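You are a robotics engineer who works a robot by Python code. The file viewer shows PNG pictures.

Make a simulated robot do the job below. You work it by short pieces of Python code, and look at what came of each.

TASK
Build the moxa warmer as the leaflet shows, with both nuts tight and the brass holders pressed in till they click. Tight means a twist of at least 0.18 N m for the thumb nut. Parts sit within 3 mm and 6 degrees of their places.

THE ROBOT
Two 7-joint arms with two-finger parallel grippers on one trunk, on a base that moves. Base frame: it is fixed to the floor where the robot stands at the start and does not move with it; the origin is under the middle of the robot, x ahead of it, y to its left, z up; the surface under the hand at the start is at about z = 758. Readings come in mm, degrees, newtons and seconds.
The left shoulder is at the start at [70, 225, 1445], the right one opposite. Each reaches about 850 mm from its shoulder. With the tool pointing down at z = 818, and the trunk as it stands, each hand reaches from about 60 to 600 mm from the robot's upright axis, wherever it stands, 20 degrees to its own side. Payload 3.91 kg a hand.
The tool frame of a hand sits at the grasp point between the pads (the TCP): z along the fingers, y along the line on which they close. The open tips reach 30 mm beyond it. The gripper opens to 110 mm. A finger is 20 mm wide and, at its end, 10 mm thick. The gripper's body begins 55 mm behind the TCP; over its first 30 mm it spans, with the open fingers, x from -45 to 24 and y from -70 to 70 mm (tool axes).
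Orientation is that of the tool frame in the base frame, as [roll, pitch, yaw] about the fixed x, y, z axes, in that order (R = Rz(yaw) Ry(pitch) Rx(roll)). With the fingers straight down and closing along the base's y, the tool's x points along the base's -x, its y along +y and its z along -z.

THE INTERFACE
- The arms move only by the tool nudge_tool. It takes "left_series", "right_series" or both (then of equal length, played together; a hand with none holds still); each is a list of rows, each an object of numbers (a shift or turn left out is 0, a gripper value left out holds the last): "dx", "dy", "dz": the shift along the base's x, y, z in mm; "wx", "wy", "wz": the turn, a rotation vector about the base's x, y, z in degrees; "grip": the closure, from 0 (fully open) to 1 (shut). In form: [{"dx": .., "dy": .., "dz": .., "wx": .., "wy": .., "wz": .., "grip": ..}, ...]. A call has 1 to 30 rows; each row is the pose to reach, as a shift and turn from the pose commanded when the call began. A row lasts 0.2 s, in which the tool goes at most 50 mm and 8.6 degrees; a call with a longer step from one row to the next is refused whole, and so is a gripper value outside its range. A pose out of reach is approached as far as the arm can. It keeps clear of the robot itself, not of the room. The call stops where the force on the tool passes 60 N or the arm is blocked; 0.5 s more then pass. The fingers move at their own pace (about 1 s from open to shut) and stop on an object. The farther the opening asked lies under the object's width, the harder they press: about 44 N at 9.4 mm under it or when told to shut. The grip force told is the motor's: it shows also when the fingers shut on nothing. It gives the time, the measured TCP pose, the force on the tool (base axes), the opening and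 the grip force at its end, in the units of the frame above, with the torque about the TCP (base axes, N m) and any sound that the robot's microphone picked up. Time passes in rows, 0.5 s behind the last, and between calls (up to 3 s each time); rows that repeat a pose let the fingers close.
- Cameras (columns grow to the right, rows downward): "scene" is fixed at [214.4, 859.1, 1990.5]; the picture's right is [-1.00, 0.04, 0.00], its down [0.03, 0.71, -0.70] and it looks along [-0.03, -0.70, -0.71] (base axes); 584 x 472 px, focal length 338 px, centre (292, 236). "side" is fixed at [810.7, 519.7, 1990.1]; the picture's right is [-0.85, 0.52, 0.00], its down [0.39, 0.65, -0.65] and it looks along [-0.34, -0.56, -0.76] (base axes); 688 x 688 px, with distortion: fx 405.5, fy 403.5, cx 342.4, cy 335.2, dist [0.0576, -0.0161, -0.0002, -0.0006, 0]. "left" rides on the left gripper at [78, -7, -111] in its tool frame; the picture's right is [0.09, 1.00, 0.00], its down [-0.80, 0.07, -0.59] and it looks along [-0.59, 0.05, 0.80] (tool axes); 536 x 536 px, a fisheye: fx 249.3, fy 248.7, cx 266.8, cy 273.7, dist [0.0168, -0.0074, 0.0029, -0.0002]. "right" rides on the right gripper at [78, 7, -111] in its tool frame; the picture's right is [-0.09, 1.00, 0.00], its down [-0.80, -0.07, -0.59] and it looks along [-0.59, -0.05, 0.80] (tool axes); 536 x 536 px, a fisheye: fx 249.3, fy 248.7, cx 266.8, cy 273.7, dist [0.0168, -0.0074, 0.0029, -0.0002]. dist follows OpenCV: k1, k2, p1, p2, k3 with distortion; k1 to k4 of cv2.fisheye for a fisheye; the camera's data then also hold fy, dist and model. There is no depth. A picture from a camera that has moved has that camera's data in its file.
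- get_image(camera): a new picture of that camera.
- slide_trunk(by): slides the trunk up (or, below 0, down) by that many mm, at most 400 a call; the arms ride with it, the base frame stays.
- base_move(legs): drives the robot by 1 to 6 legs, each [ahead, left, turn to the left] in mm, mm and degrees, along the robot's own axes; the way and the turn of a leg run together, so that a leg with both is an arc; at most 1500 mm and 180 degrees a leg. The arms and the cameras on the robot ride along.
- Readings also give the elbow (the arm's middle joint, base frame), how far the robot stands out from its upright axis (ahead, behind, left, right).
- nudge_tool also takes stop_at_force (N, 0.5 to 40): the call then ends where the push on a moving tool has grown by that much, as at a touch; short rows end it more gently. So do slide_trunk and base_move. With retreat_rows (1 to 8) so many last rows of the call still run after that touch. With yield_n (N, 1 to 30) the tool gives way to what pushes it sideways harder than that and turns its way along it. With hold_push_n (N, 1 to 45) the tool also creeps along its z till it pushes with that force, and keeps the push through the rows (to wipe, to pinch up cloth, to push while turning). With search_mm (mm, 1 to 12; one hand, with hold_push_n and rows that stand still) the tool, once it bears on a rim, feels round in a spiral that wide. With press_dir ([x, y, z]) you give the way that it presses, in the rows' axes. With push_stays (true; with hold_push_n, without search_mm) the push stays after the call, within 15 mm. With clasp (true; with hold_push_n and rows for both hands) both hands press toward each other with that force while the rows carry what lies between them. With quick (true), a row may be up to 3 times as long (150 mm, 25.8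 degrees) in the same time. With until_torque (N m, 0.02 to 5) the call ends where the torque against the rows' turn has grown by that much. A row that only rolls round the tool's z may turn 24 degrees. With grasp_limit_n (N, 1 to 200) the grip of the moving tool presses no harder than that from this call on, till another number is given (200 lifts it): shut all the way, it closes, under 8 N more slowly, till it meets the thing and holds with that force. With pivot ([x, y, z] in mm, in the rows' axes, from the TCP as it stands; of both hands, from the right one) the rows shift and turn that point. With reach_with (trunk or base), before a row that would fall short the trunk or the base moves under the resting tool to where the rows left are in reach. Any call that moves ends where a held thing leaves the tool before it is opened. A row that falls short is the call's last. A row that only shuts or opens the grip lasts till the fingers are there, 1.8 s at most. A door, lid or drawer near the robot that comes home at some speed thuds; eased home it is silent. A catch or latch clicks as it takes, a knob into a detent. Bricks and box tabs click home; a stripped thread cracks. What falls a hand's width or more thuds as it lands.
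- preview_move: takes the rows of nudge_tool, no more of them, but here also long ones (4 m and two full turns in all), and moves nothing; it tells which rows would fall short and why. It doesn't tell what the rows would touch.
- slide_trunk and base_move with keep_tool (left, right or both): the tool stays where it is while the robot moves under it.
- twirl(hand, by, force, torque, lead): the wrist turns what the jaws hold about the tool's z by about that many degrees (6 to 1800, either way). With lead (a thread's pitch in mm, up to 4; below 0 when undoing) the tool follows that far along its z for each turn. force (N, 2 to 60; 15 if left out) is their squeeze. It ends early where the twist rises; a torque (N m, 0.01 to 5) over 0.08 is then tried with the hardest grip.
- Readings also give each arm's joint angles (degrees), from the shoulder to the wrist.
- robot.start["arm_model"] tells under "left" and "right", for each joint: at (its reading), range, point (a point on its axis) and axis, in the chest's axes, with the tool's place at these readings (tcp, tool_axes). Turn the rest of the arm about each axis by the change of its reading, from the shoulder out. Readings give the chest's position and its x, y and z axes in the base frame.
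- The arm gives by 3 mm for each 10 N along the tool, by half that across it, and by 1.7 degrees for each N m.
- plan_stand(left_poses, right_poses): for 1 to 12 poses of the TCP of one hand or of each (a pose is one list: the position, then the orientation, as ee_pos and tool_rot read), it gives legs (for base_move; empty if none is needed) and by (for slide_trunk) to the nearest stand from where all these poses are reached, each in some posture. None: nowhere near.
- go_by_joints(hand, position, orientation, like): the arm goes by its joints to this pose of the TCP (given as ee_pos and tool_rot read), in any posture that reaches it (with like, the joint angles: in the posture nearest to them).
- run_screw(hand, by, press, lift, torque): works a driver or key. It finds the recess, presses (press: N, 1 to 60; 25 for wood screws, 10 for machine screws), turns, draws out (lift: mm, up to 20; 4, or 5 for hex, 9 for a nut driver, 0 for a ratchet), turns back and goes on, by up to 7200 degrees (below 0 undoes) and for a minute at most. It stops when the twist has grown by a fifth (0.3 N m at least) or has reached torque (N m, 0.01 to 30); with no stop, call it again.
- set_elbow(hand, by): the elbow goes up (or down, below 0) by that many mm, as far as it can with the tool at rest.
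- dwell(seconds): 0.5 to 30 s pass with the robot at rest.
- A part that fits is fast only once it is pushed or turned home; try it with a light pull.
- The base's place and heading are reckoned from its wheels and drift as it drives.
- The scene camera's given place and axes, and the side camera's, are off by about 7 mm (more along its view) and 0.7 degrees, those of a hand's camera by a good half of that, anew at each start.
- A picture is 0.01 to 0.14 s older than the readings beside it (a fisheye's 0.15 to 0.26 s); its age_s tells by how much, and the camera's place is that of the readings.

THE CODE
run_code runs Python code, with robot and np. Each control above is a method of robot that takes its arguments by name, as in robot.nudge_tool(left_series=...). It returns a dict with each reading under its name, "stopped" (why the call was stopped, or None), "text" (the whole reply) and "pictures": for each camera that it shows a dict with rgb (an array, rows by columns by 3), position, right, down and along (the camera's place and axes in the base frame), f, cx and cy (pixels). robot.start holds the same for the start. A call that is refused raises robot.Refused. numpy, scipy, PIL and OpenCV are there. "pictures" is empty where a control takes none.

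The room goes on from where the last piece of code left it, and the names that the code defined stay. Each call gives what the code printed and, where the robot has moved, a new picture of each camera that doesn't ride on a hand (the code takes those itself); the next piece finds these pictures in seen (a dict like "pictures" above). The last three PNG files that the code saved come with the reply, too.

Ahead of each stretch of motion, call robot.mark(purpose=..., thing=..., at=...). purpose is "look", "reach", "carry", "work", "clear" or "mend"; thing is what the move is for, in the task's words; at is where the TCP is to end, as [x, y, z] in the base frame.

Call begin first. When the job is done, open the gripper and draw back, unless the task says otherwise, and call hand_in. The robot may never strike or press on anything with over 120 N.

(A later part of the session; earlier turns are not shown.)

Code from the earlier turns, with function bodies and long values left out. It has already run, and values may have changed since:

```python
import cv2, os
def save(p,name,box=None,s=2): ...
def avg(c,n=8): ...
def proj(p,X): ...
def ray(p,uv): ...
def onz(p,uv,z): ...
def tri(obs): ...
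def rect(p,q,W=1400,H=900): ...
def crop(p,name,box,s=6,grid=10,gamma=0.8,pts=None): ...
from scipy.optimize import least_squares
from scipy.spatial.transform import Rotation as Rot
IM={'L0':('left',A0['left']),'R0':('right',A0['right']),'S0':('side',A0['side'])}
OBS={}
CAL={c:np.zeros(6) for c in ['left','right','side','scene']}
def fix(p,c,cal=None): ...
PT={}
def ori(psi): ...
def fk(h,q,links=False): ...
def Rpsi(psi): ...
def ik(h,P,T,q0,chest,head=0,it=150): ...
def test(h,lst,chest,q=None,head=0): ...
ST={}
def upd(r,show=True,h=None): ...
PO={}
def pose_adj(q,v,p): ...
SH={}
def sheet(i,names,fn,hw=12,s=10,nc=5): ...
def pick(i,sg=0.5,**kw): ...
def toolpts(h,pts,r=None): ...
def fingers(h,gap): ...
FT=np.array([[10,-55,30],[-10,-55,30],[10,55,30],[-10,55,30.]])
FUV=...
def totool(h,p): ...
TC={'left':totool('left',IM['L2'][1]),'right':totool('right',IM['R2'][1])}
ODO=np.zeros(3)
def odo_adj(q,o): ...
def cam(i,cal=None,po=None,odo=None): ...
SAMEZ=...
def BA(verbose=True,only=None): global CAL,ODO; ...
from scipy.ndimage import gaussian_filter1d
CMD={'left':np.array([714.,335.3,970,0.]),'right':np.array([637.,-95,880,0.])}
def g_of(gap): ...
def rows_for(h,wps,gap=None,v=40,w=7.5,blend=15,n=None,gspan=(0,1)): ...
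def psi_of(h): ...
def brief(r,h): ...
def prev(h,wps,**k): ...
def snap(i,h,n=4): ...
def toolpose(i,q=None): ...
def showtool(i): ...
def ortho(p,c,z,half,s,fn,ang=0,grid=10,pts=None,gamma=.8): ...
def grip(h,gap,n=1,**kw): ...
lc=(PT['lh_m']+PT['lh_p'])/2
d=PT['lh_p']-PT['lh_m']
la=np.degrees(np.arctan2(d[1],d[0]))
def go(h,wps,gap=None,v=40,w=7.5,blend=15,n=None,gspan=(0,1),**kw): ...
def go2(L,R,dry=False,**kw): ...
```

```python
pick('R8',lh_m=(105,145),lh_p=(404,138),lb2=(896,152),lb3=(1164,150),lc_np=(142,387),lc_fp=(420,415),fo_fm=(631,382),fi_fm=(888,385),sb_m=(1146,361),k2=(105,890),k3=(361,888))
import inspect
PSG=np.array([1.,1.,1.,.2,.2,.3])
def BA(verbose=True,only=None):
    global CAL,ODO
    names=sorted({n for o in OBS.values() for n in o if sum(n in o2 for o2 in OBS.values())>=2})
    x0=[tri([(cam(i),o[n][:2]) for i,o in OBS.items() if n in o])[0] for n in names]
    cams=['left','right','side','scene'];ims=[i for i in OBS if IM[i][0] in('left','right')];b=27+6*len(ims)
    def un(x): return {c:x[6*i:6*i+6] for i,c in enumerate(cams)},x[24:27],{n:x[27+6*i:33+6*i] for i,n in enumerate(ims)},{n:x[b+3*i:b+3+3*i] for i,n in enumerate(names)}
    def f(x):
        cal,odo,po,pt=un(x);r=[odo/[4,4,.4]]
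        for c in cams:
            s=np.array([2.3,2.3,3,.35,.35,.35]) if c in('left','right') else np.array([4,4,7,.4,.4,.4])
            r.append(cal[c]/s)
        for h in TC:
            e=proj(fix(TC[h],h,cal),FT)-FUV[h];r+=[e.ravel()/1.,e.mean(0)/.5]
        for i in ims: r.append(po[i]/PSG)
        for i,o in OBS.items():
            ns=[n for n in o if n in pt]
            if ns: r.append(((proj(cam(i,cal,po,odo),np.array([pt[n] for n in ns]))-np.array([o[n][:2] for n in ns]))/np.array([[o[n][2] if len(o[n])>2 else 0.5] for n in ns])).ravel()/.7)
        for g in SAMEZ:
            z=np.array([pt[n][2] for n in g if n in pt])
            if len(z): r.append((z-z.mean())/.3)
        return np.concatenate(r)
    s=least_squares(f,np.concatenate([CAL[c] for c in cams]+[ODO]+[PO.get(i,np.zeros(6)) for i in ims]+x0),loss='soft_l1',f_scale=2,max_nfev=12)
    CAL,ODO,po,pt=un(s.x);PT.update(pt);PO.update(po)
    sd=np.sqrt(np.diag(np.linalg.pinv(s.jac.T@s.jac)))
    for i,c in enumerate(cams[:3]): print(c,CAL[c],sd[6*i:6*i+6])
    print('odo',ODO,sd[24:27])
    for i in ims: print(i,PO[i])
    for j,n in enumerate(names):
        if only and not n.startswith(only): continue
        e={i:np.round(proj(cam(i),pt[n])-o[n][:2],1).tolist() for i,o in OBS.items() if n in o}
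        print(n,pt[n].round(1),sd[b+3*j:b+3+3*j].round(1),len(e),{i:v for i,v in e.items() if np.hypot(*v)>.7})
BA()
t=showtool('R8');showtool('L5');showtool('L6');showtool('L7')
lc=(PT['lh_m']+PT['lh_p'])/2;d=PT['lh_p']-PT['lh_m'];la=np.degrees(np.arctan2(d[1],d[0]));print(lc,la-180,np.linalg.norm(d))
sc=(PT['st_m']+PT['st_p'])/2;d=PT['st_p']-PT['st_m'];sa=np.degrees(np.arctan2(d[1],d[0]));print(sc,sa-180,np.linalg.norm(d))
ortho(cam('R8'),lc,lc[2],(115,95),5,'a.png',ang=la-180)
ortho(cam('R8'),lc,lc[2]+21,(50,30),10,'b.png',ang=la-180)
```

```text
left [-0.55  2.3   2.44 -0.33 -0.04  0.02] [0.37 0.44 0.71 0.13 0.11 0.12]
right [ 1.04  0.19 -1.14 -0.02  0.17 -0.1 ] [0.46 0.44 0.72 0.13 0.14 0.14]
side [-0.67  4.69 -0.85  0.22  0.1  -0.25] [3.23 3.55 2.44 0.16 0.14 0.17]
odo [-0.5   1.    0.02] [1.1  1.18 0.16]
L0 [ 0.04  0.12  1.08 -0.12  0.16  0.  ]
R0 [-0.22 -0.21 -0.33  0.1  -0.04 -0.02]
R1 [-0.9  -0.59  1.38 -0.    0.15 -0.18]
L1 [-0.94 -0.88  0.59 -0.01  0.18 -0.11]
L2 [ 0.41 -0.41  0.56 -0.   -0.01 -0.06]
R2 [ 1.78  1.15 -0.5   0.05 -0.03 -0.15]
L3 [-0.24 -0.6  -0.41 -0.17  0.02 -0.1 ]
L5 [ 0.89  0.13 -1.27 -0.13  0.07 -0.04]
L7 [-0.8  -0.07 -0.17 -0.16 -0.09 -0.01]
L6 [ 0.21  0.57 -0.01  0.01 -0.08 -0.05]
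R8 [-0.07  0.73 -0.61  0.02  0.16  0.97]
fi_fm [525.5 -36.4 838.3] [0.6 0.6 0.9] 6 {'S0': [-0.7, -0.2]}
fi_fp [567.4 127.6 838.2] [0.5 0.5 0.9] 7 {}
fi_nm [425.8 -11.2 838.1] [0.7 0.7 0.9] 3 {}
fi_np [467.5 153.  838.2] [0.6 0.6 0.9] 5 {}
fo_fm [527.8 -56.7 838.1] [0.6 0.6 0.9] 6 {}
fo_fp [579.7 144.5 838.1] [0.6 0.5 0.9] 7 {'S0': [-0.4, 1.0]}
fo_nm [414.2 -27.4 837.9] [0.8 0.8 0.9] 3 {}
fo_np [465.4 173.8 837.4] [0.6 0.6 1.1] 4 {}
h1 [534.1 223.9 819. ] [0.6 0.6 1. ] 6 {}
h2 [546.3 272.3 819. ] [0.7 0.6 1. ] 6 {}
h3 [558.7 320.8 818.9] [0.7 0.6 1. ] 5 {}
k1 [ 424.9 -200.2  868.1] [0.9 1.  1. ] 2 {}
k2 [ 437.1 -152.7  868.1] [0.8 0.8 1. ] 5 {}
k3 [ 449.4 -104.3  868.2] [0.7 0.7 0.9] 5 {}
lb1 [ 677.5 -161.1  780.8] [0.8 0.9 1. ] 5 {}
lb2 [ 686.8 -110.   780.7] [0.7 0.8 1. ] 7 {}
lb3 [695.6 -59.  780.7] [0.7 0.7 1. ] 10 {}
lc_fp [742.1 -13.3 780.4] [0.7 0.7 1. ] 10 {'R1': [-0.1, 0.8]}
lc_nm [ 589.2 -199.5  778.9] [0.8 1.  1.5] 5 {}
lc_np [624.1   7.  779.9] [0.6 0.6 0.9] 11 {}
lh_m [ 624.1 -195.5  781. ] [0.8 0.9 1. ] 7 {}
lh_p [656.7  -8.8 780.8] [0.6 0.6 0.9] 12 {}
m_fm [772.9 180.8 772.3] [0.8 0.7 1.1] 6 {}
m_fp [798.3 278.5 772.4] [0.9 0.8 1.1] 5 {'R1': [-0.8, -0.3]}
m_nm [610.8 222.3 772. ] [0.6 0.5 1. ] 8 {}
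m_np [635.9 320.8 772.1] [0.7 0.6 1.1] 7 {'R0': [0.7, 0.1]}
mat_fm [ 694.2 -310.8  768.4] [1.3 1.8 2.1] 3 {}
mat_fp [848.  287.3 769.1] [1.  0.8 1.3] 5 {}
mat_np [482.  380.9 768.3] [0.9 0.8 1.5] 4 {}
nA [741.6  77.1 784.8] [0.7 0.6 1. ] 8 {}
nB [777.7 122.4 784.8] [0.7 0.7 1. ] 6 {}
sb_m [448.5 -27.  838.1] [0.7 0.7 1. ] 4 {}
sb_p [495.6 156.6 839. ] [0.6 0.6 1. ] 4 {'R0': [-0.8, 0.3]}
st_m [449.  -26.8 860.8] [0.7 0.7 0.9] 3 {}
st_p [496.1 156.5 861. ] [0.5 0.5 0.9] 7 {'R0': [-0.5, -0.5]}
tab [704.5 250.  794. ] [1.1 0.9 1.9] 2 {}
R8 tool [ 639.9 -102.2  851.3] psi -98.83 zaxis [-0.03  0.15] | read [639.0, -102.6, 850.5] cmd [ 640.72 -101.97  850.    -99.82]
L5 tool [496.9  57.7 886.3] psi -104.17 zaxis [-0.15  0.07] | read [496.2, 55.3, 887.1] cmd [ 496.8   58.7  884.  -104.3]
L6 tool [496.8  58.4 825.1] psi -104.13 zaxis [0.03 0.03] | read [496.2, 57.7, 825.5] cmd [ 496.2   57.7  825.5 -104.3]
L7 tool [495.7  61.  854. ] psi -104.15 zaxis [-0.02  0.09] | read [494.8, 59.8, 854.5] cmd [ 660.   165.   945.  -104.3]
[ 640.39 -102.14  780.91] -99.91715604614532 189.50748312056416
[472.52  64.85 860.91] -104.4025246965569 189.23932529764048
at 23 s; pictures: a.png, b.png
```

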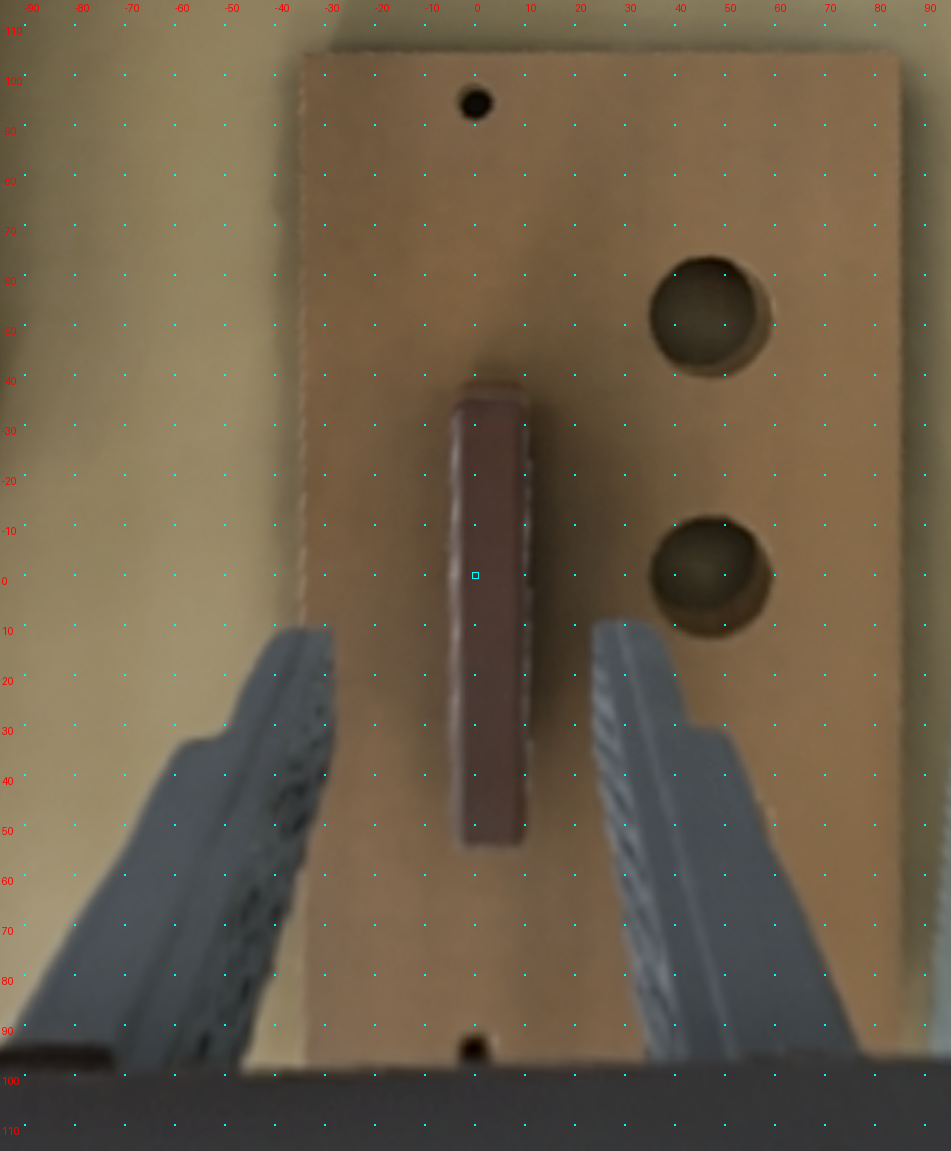

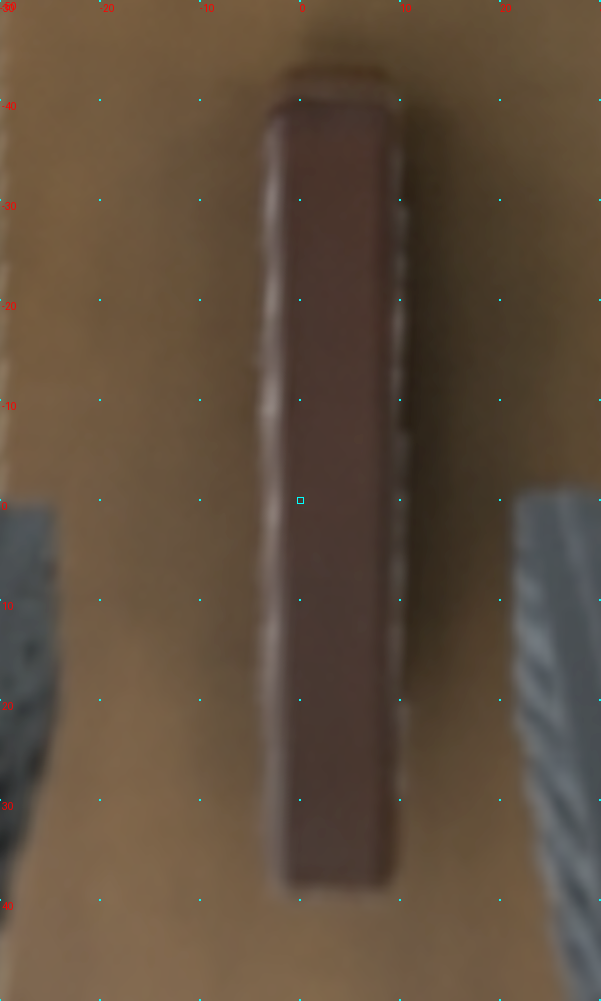

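```python
p=avg('right',4);q=IM['R8'][1]
print(p['position'],q['position'],p['right'].tolist(),q['right'].tolist(),p['age_s'])
def flow(a,b,pts):
    A=cv2.cvtColor(a['rgb'],cv2.COLOR_RGB2GRAY);B=cv2.cvtColor(b['rgb'],cv2.COLOR_RGB2GRAY)
    o,st,er=cv2.calcOpticalFlowPyrLK(A,B,np.float32(pts).reshape(-1,1,2),None,winSize=(21,21),maxLevel=2)
    return o.reshape(-1,2)-np.float32(pts)
ns=list(OBS['R8']);fl=flow(q,p,[OBS['R8'][n][:2] for n in ns]);print(dict(zip(ns,fl.round(1).tolist())))
```

```text
[658.7 -27.2 963.1] [658.7 -27.2 963.1] [0.9669, -0.2553, 0.0017] [0.9669, -0.2553, 0.0017] 0.217
{'lh_m': [-0.0, -0.10000000149011612], 'lh_p': [-0.0, 0.0], 'lb2': [0.0, 0.0], 'lb3': [0.10000000149011612, 0.20000000298023224], 'lc_np': [-0.699999988079071, -0.0], 'lc_fp': [0.10000000149011612, -0.8999999761581421], 'fo_fm': [-0.20000000298023224, 0.0], 'fi_fm': [-0.0, 0.10000000149011612], 'sb_m': [-0.0, 0.10000000149011612], 'k2': [-0.0, 0.0], 'k3': [-0.10000000149011612, 0.10000000149011612]}
at 23 s; pictures: none, as the robot has not moved
```

```python
r=go('right',[[644.2,-102.4,838,-100.8],[644.2,-102.4,813,-100.8]],v=18,blend=4)
if not r['stopped']:
    p0=snap('R9a','right',2)
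    grip('right',0)
    save(snap('R9','right'),'a.png')
    sheet('R9','lh_p lb2 lb3 lc_np lc_fp fo_fm fi_fm k2 k3'.split(),'c.png',nc=4,hw=26,s=6)
```

```text
right t 24.0 pos [643.7, -102.0, 812.9] rot [-179.8, -0.1, 79.5] F [-0.3, -0.5, -0.3] T [0.02, 0.0, 0.0] gap 39.6 0.0 q [-0.9, 1.3, -19.6, 93.7, 22.9, -92.5, 97.3] chest z 1310.2
  > right joints allow a turn about the tool's z of: [120.0, -350.0]
  cmd [ 644.2 -102.4  813.  -100.8] stopped False
right t 25.0 pos [642.7, -102.0, 812.4] rot [-179.8, -0.1, 79.5] F [0.4, -0.5, -0.3] T [-0.05, 0.05, 0.02] gap 13.0 44.3 q [-0.9, 1.2, -19.6, 93.7, 22.9, -92.4, 97.3] chest z 1310.2
  > left_mean force: [0.12, 0.07, -0.03]
  > right_mean force: [0.02, 0.23, 0.01]
  > right joints allow a turn about the tool's z of: [120.0, -350.0]
at 25 s; pictures: scene, side, a.png, c.png
```

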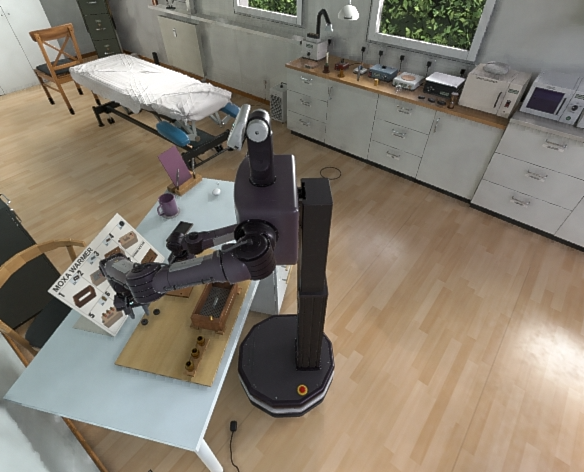

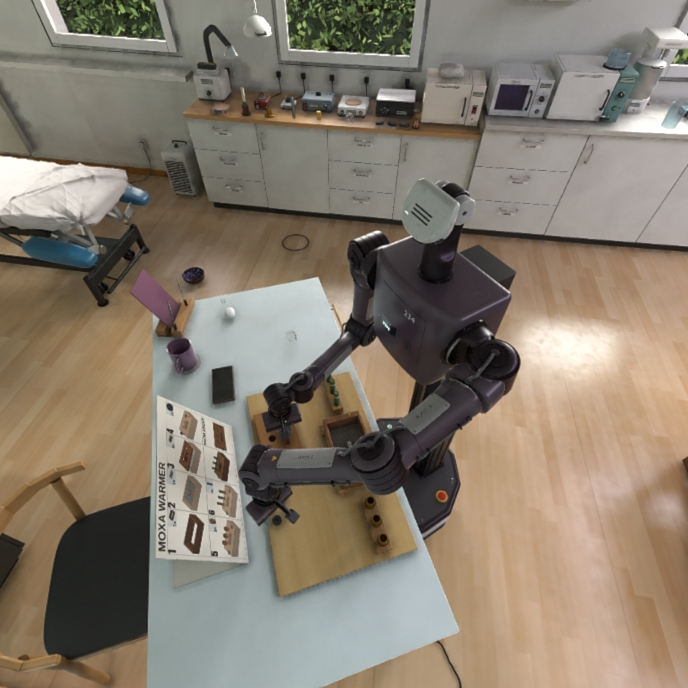

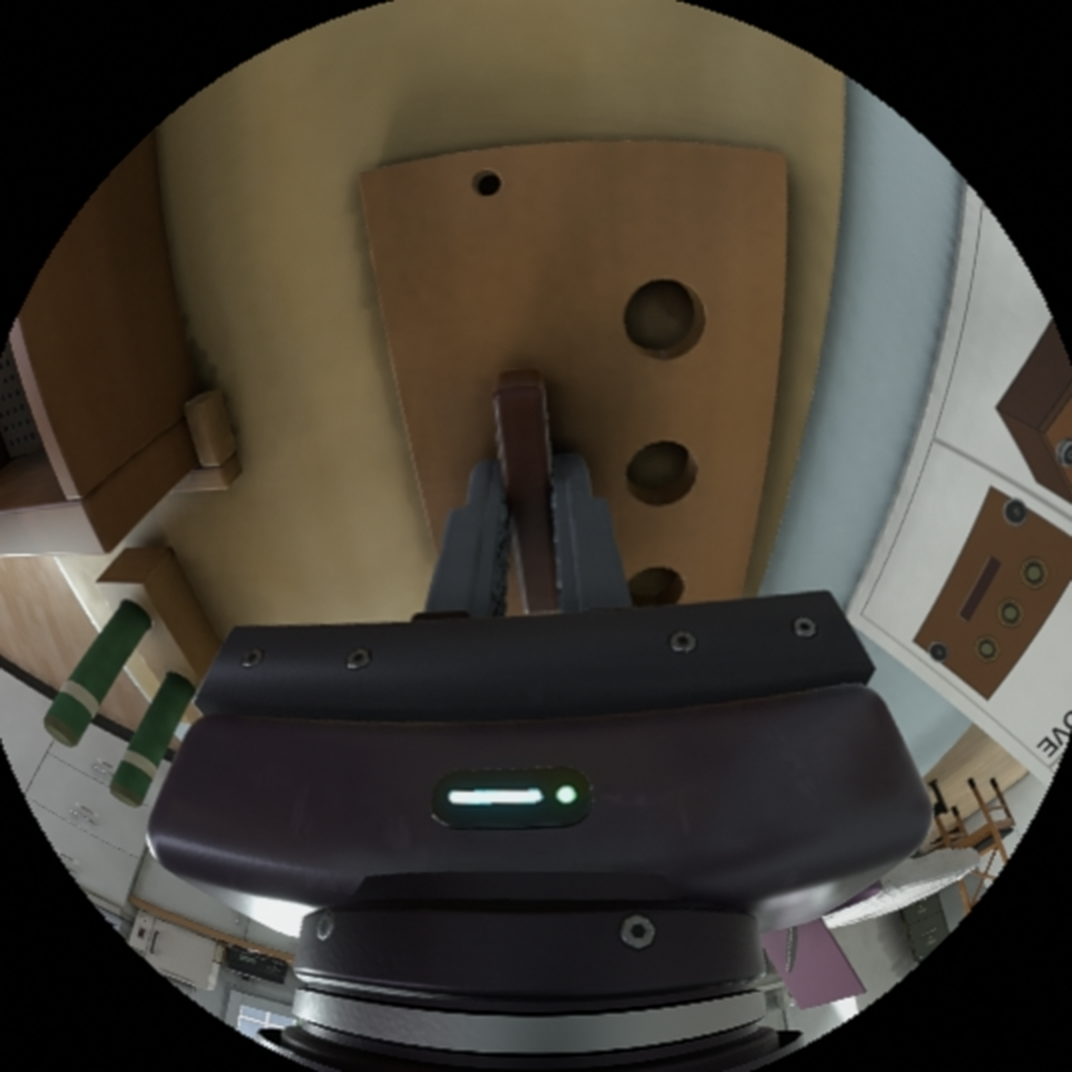

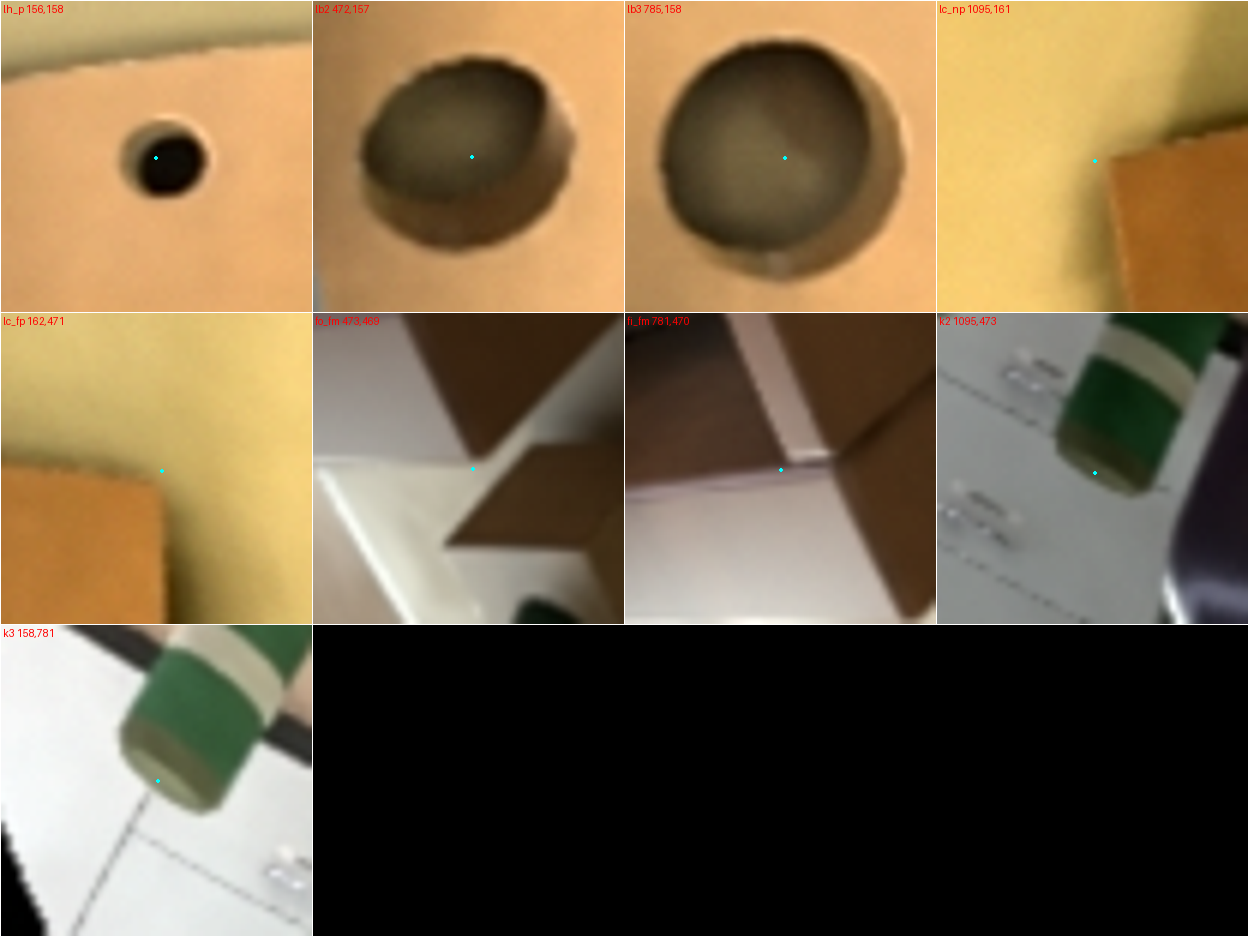

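```python
pick('R9',lh_p=(163,160),lb2=(468,155),lb3=(783,160),lc_np=(1109,159),lc_fp=(165,480),fo_fm=(480,466),fi_fm=(789,466),k2=(1097,476),k3=(163,782))
LIDUV={n:OBS['R9'].pop(n) for n in ['lh_p','lb2','lb3','lc_np','lc_fp']}
OBS.pop('R9')
robot.mark(purpose='carry',thing='lid',at=[475,64,883])
r=go('right',[[644.2,-102.4,880,-100.8],[622,-80,928,-101.5],[476,64.1,930,-105.3],[476,64.1,912,-105.3]],v=34,blend=8)
save(snap('R10','right'),'a.png');save(snap('L10','left'),'b.png')
```

```text
right t 28.1 pos [475.5, 63.3, 911.8] rot [-180.0, -0.2, 74.8] F [0.3, 0.4, -1.7] T [0.04, 0.02, 0.01] gap 13.0 43.9 q [2.1, 11.5, -63.1, 116.7, 22.6, -108.3, 147.1] chest z 1311.1
  > right joints allow a turn about the tool's z of: [40.0, -130.0]
  cmd [ 476.    64.1  912.  -105.3] stopped False
at 28 s; pictures: scene, side, a.png, b.png
```

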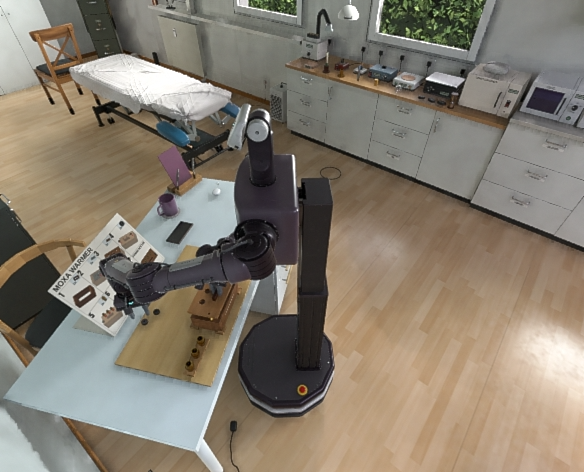

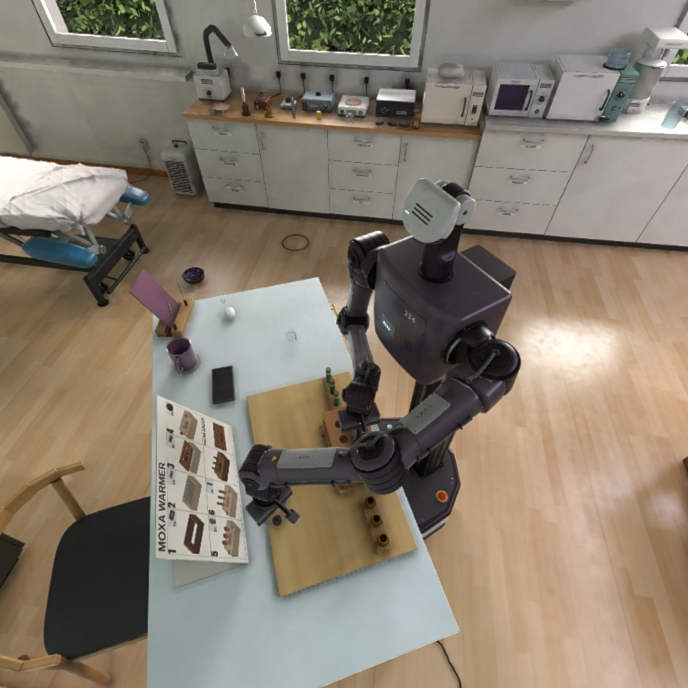

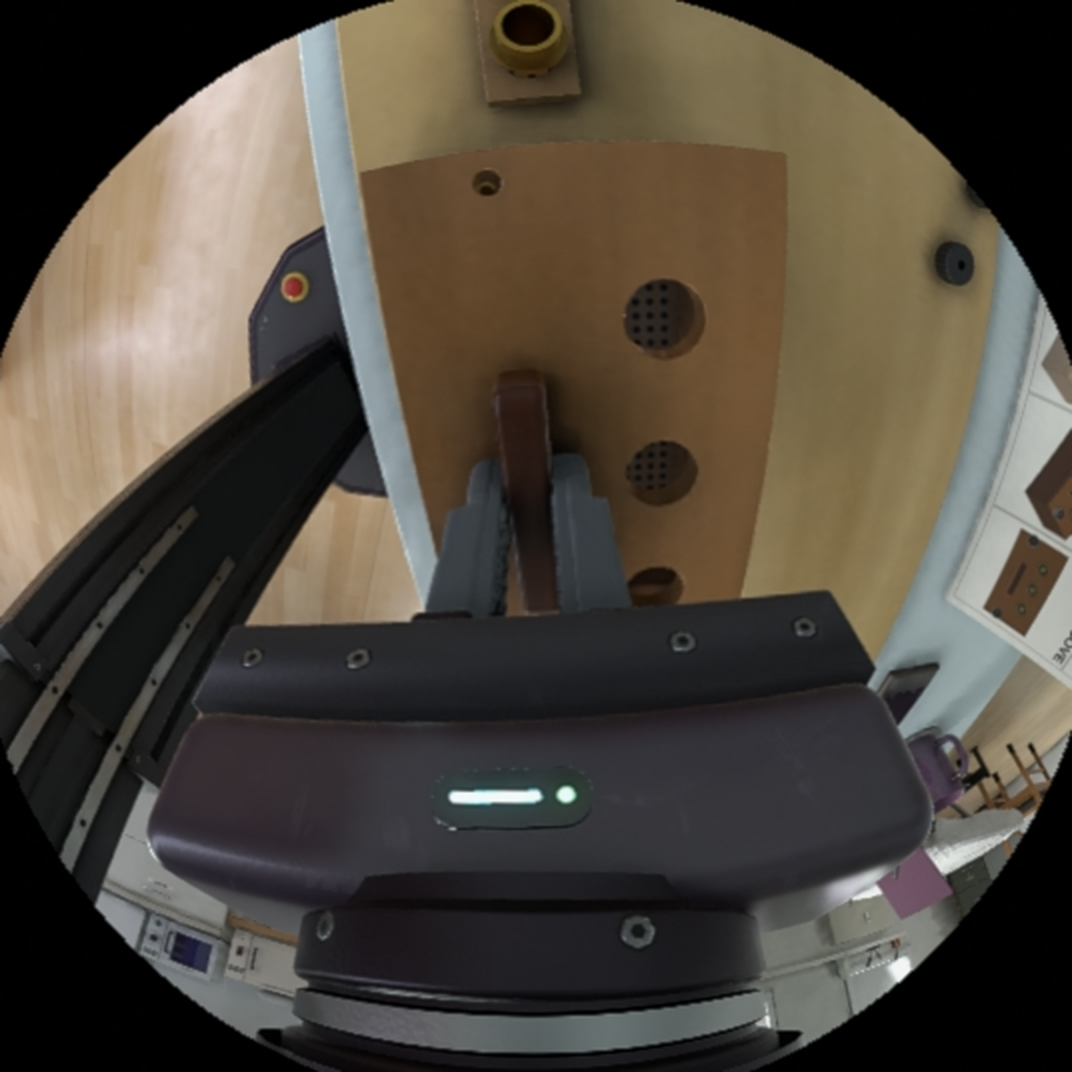

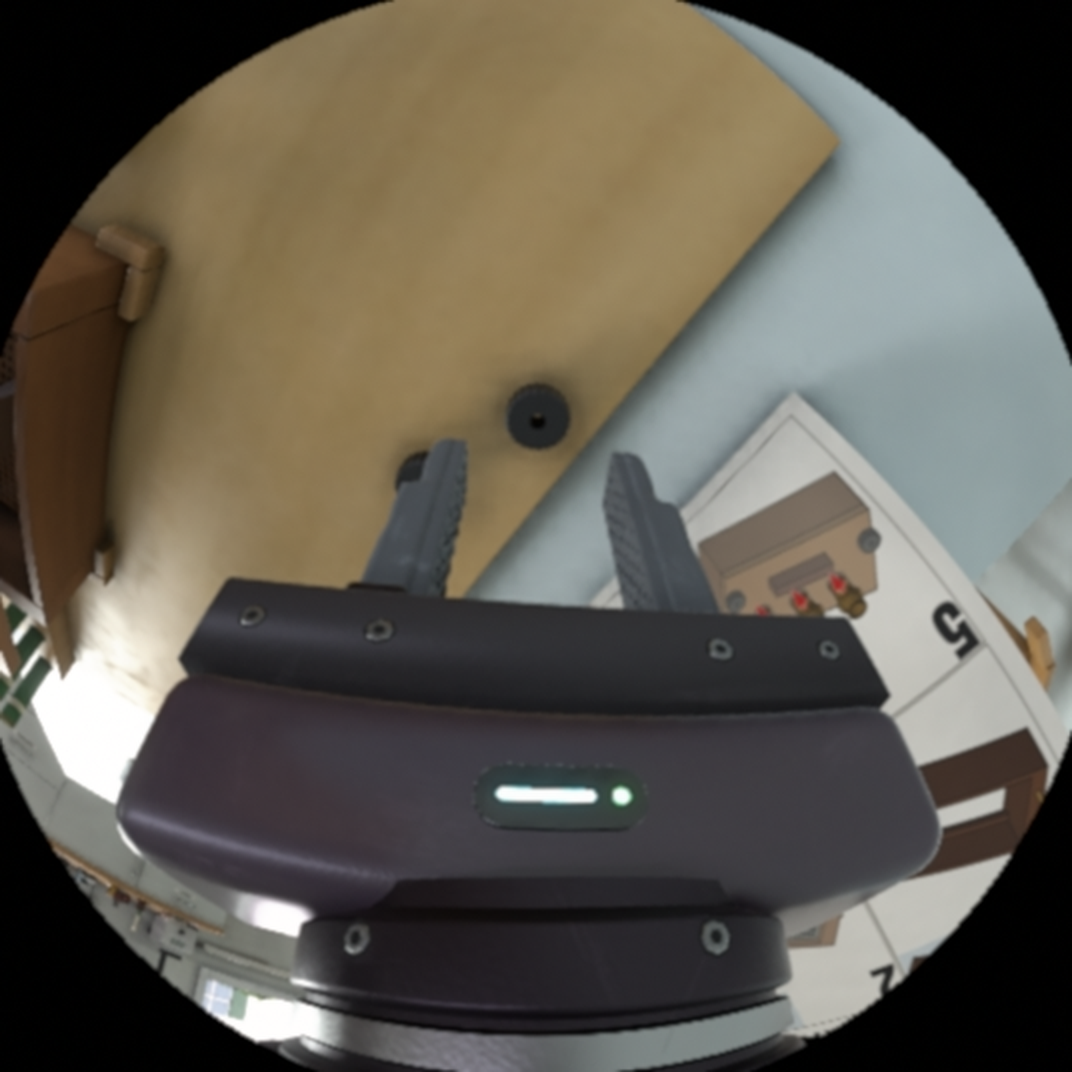

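```python
old=IM['R10'][1]
r=upd(robot.dwell(seconds=0.5),False);brief(r,'right')
snap('R10','right',8)
print(flow(old,IM['R10'][1],[(264,15),(479,132),(147,143),(474,300)]))
sheet('R10','st_p h1 nA'.split(),'a.png',nc=3,hw=22,s=10)
showtool('R10')
ortho(cam('R10'),(560,60),768.5,(260,280),2,'b.png',ang=-14.35,grid=20)
```

```text
right t 28.6 pos [475.4, 63.6, 911.7] rot [-180.0, -0.2, 74.8] F [-0.2, -0.1, -2.6] T [0.05, 0.02, -0.03] gap 13.0 44.5 q [2.1, 11.5, -63.1, 116.7, 22.6, -108.3, 147.1] chest z 1311.1
  > left_mean force: [-0.17, 0.26, -0.09]
  > right_mean force: [0.57, -0.26, -2.05]
[[ 0.01 -0.59]
 [ 0.64  0.1 ]
 [-0.17 -0.02]
 [ 0.78  0.4 ]]
R10 tool [473.9  64.5 912.5] psi -105.15 zaxis [-0.01  0.19] | read [475.4, 63.6, 911.7] cmd [ 476.    64.1  912.  -105.3]
at 29 s; pictures: scene, side, a.png, b.png
```

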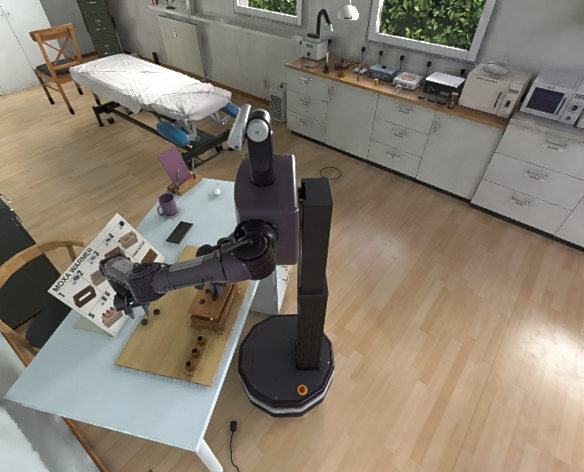

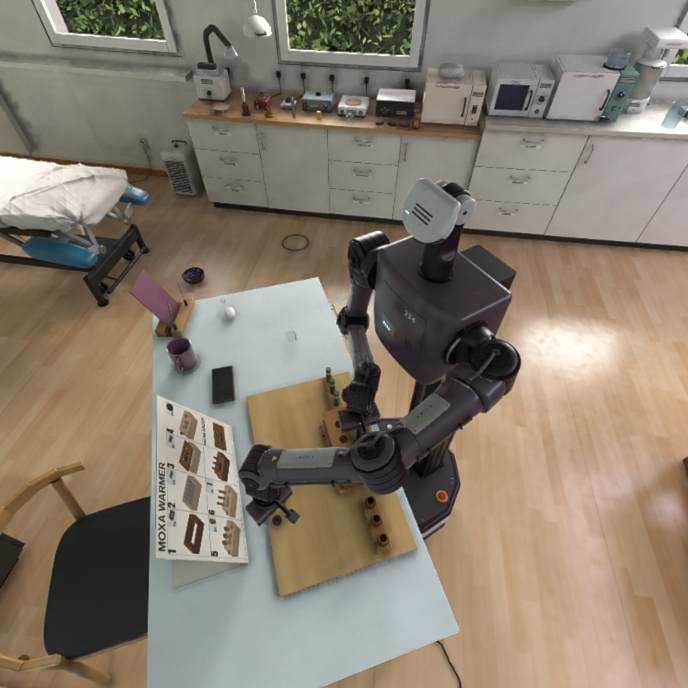

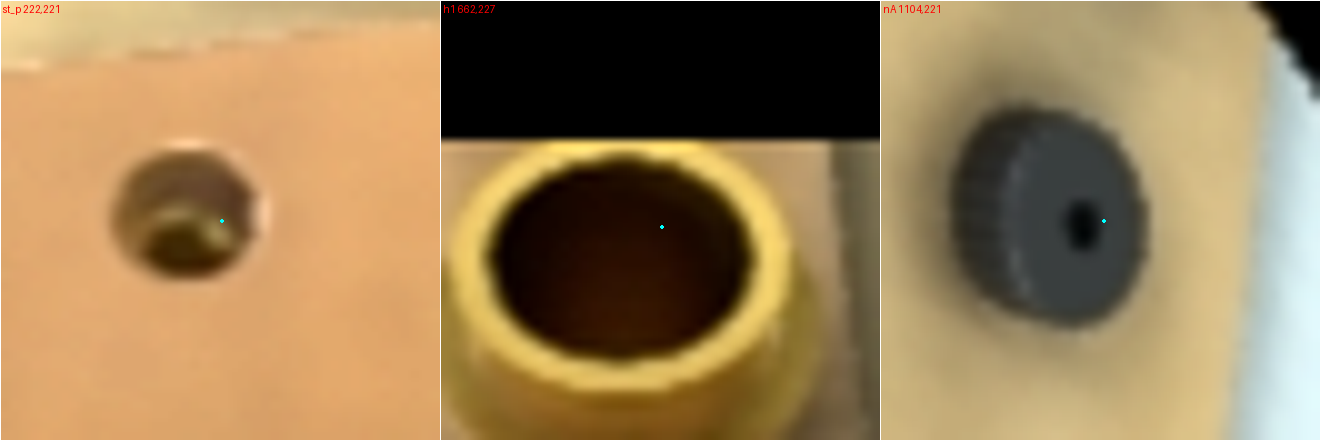

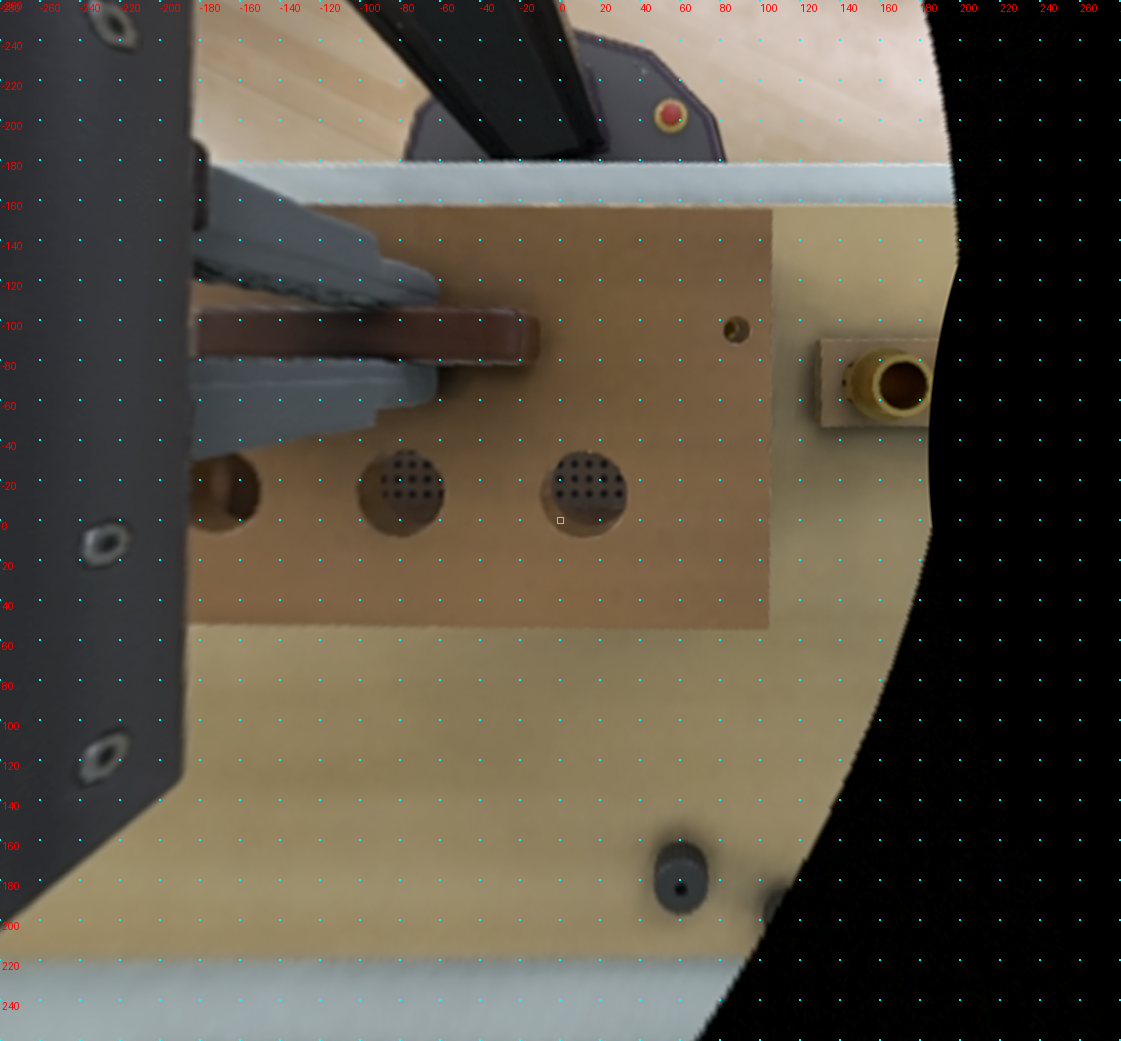

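```python
def edge(p,c,z,ang,v0,u0,u1,hw=4,sign=0,chan=None,step=2):
    a=np.radians(ang);ex=np.array([np.cos(a),np.sin(a),0]);ey=np.array([-np.sin(a),np.cos(a),0])
    us=np.arange(u0,u1,step*1.);vs=np.arange(v0-hw,v0+hw,.1)
    U,V=np.meshgrid(us,vs);X=np.array([c[0],c[1],z])+V[...,None]*ex+U[...,None]*ey
    uv=proj(p,X).astype(np.float32);im=cv2.remap(p['rgb'].astype(np.float32),uv[...,0],uv[...,1],cv2.INTER_CUBIC)
    g=gaussian_filter1d(im,5,axis=0,order=1,mode='nearest')
    g=np.linalg.norm(g,axis=2) if chan is None else np.abs(g@np.array(chan,float))
    v=vs[g.argmax(0)];w=np.ones(len(v),bool)
    for k in range(4):
        co=np.polyfit(us[w],v[w],1);e=v-np.polyval(co,us);w=np.abs(e)<max(2*e[w].std(),.1)
    return 'yaw %.2f v(0) %.2f rms %.2f'%(ang-np.degrees(co[0]),co[1],e[w].std())
p=cam('R10');c=(560,60)
print('table',edge(p,c,768.5,-14.35,-179,-170,185))
print('table(base part)',edge(p,c,768.5,-14.35,-179,-70,80))
print('mat near',edge(p,c,768.5,-14.35,-157,110,190,chan=[1,0,-1]))
print('mat far',edge(p,c,768.5,-14.35,219,-280,80,hw=8,chan=[1,0,-1]))
print('lid far',edge(p,c,768.5,-14.35,53,-180,100))
print('lid near',edge(p,c,768.5,-14.35,-156,-120,100))
print('lid end',edge(p,c,768.5,75.65,105,-50,150))
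fc=np.mean([PT[n] for n in('fi_nm','fi_np','fi_fm','fi_fp')],0)
for i in ('L5','L7'):
    p=cam(i);print(i)
    print('table',edge(p,c,768.5,-14.35,-176,-150,150,hw=7))
    print('mat near',edge(p,c,768.5,-14.35,-154,-120,150,hw=6,chan=[1,0,-1]))
    print('mat far',edge(p,c,768.5,-14.35,222,-20,70,hw=8,chan=[1,0,-1]))
    print('frame near',edge(p,fc,838.2,-14.35,-60,-50,100,hw=2.5))
    print('frame far',edge(p,fc,838.2,-14.35,59.5,-50,100,hw=3))
    print('frame end',edge(p,fc,838.2,75.65,104,-55,15,hw=3))
```

```text
table yaw -14.47 v(0) -179.02 rms 0.15
table(base part) yaw -14.51 v(0) -179.02 rms 0.16
mat near yaw -14.39 v(0) -158.45 rms 0.04
mat far yaw -14.10 v(0) 218.81 rms 0.58
lid far yaw -14.94 v(0) 53.86 rms 0.23
lid near yaw -14.74 v(0) -156.95 rms 0.17
lid end yaw 75.18 v(0) 104.74 rms 0.27
L5
table yaw -14.61 v(0) -175.50 rms 0.12
mat near yaw -14.47 v(0) -155.52 rms 0.10
mat far yaw -14.25 v(0) 222.68 rms 0.67
frame near yaw -14.40 v(0) -59.51 rms 0.09
frame far yaw -14.16 v(0) 58.41 rms 0.95
frame end yaw 76.10 v(0) 103.84 rms 0.13
L7
table yaw -14.65 v(0) -173.94 rms 0.21
mat near yaw -14.42 v(0) -154.90 rms 0.08
mat far yaw -14.00 v(0) 222.89 rms 0.64
frame near yaw -14.33 v(0) -58.81 rms 0.13
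frame far yaw -14.24 v(0) 59.81 rms 0.15
frame end yaw 76.16 v(0) 104.00 rms 0.07
at 29 s; pictures: none, as the robot has not moved
```

```python
def uvs(i,n,u,v):
    x0,y0,X,Y,s=SH[i][n];return ((u-X)/s-.5+x0,(v-Y)/s-.5+y0)
p=cam('R10')
hole=onz(p,uvs('R10','st_p',184,214),880.3);stud=onz(p,uvs('R10','st_p',180,253),861)
tp=toolpose('R10')[0];dpsi=.56
Rz=Rot.from_euler('z',dpsi,degrees=True).as_matrix()
d=stud-(tp+Rz@(hole-tp));print(hole,stud,d)
print('h1',onz(p,uvs('R10','h1',621,260),819)-PT['h1'],'nA',onz(p,uvs('R10','nA',1082,225),784.8)-PT['nA'])
c=CMD['right']+[d[0],d[1],-3,dpsi]
r=go('right',[c],n=3)
snap('R11','right',8);sheet('R11','st_p h1 nA'.split(),'a.png',nc=3,hw=22,s=10)
def lidyaw(i):
    p=cam(i);c=(560,60)
    print('table',edge(p,c,768.5,-14.35,-179,-170,185))
    print('mat far',edge(p,c,768.5,-14.35,219,-280,80,hw=8,chan=[1,0,-1]))
    print('lid far',edge(p,c,768.5,-14.35,52,-180,100,hw=7))
    print('lid end',edge(p,c,768.5,75.65,103,-45,145,hw=6))
lidyaw('R11')
```

```text
[495.03 155.43 880.3 ] [492.96 155.51 861.  ] [ -1.18  -0.12 -19.3 ]
h1 [-3.9  -1.92  0.04] nA [-4.   -0.21 -0.04]
right t 29.5 pos [475.1, 64.5, 909.6] rot [-179.9, -0.3, 75.3] F [-0.3, 0.6, -1.8] T [0.05, 0.01, 0.02] gap 13.0 44.5 q [1.7, 11.5, -63.0, 116.4, 22.5, -107.8, 146.5] chest z 1311.1
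  > right joints allow a turn about the tool's z of: [40.0, -130.0]
  cmd [ 474.82   63.98  909.   -104.74] stopped False
table yaw -14.56 v(0) -177.99 rms 0.15
mat far yaw -14.11 v(0) 218.51 rms 0.60
lid far yaw -14.50 v(0) 51.82 rms 0.20
lid end yaw 75.59 v(0) 104.67 rms 0.28
at 29 s; pictures: scene, side, a.png
```

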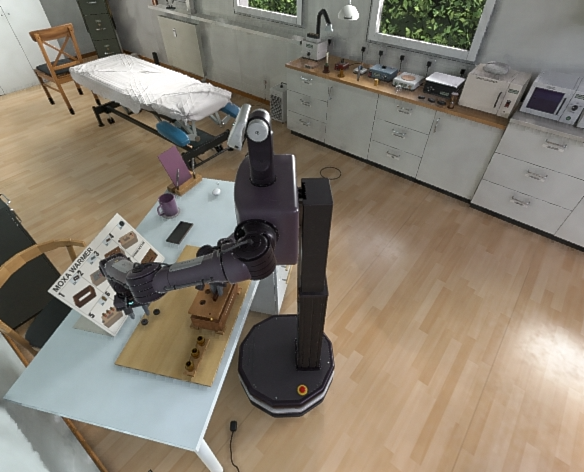

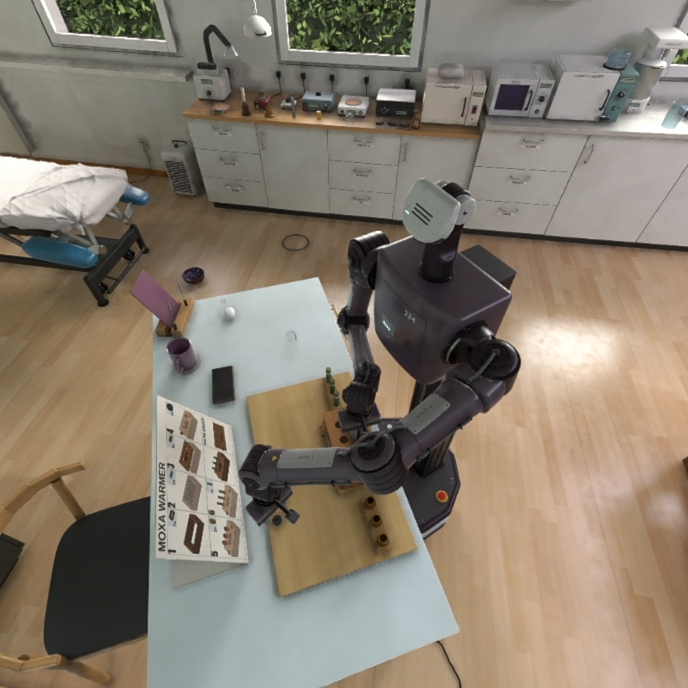

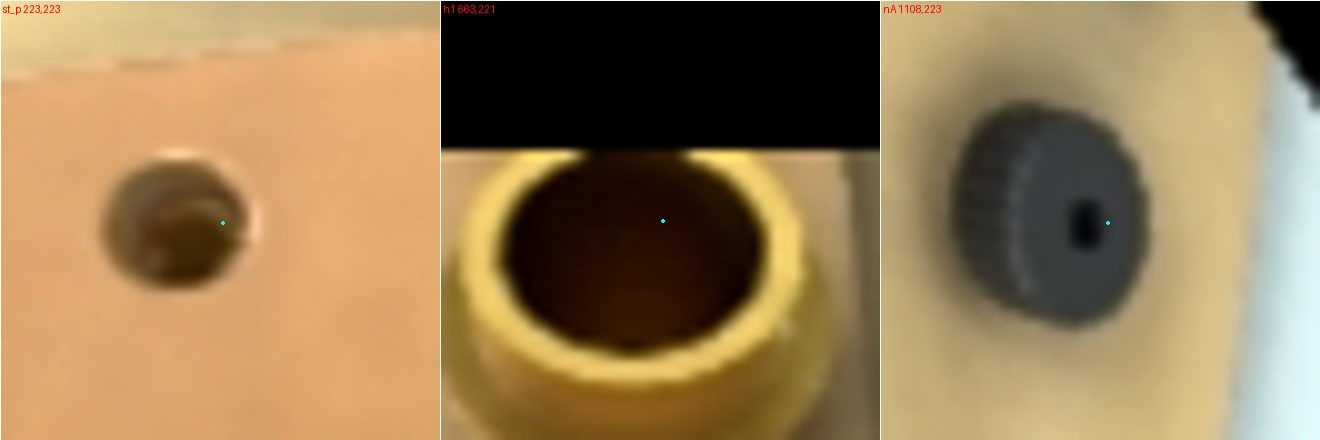

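```python
p=cam('R11')
hole=onz(p,uvs('R11','st_p',174,224),877.6);stud=onz(p,uvs('R11','st_p',194,252),861);d=stud-hole;print(d)
c=CMD['right']+[np.clip(d[0],-.7,.7),np.clip(d[1],-.7,.7),0,.08]
r=go('right',[c+[0,0,-2,0],c+[0,0,-33,0]],v=3,blend=0,stop_at_force=8)
save(snap('R12','right'),'a.png')
```

```text
[ -0.38  -0.1  -16.6 ]
right t 32.5 pos [474.1, 63.7, 882.4] rot [-179.9, 0.0, 75.6] F [0.2, -0.4, -1.4] T [0.06, 0.0, -0.02] gap 13.0 44.1 q [0.0, 11.7, -62.6, 113.1, 23.1, -103.5, 145.1] chest z 1311.0
  > right joints allow a turn about the tool's z of: [50.0, -140.0]
  > stopped in row 13 (right hand): the force on the tool changed by as much as was asked; the commanded pose now lies on the row's line, as far along as the tool got
  cmd [ 474.1   63.7  882.4 -104.4] stopped True
at 33 s; pictures: scene, side, a.png
```

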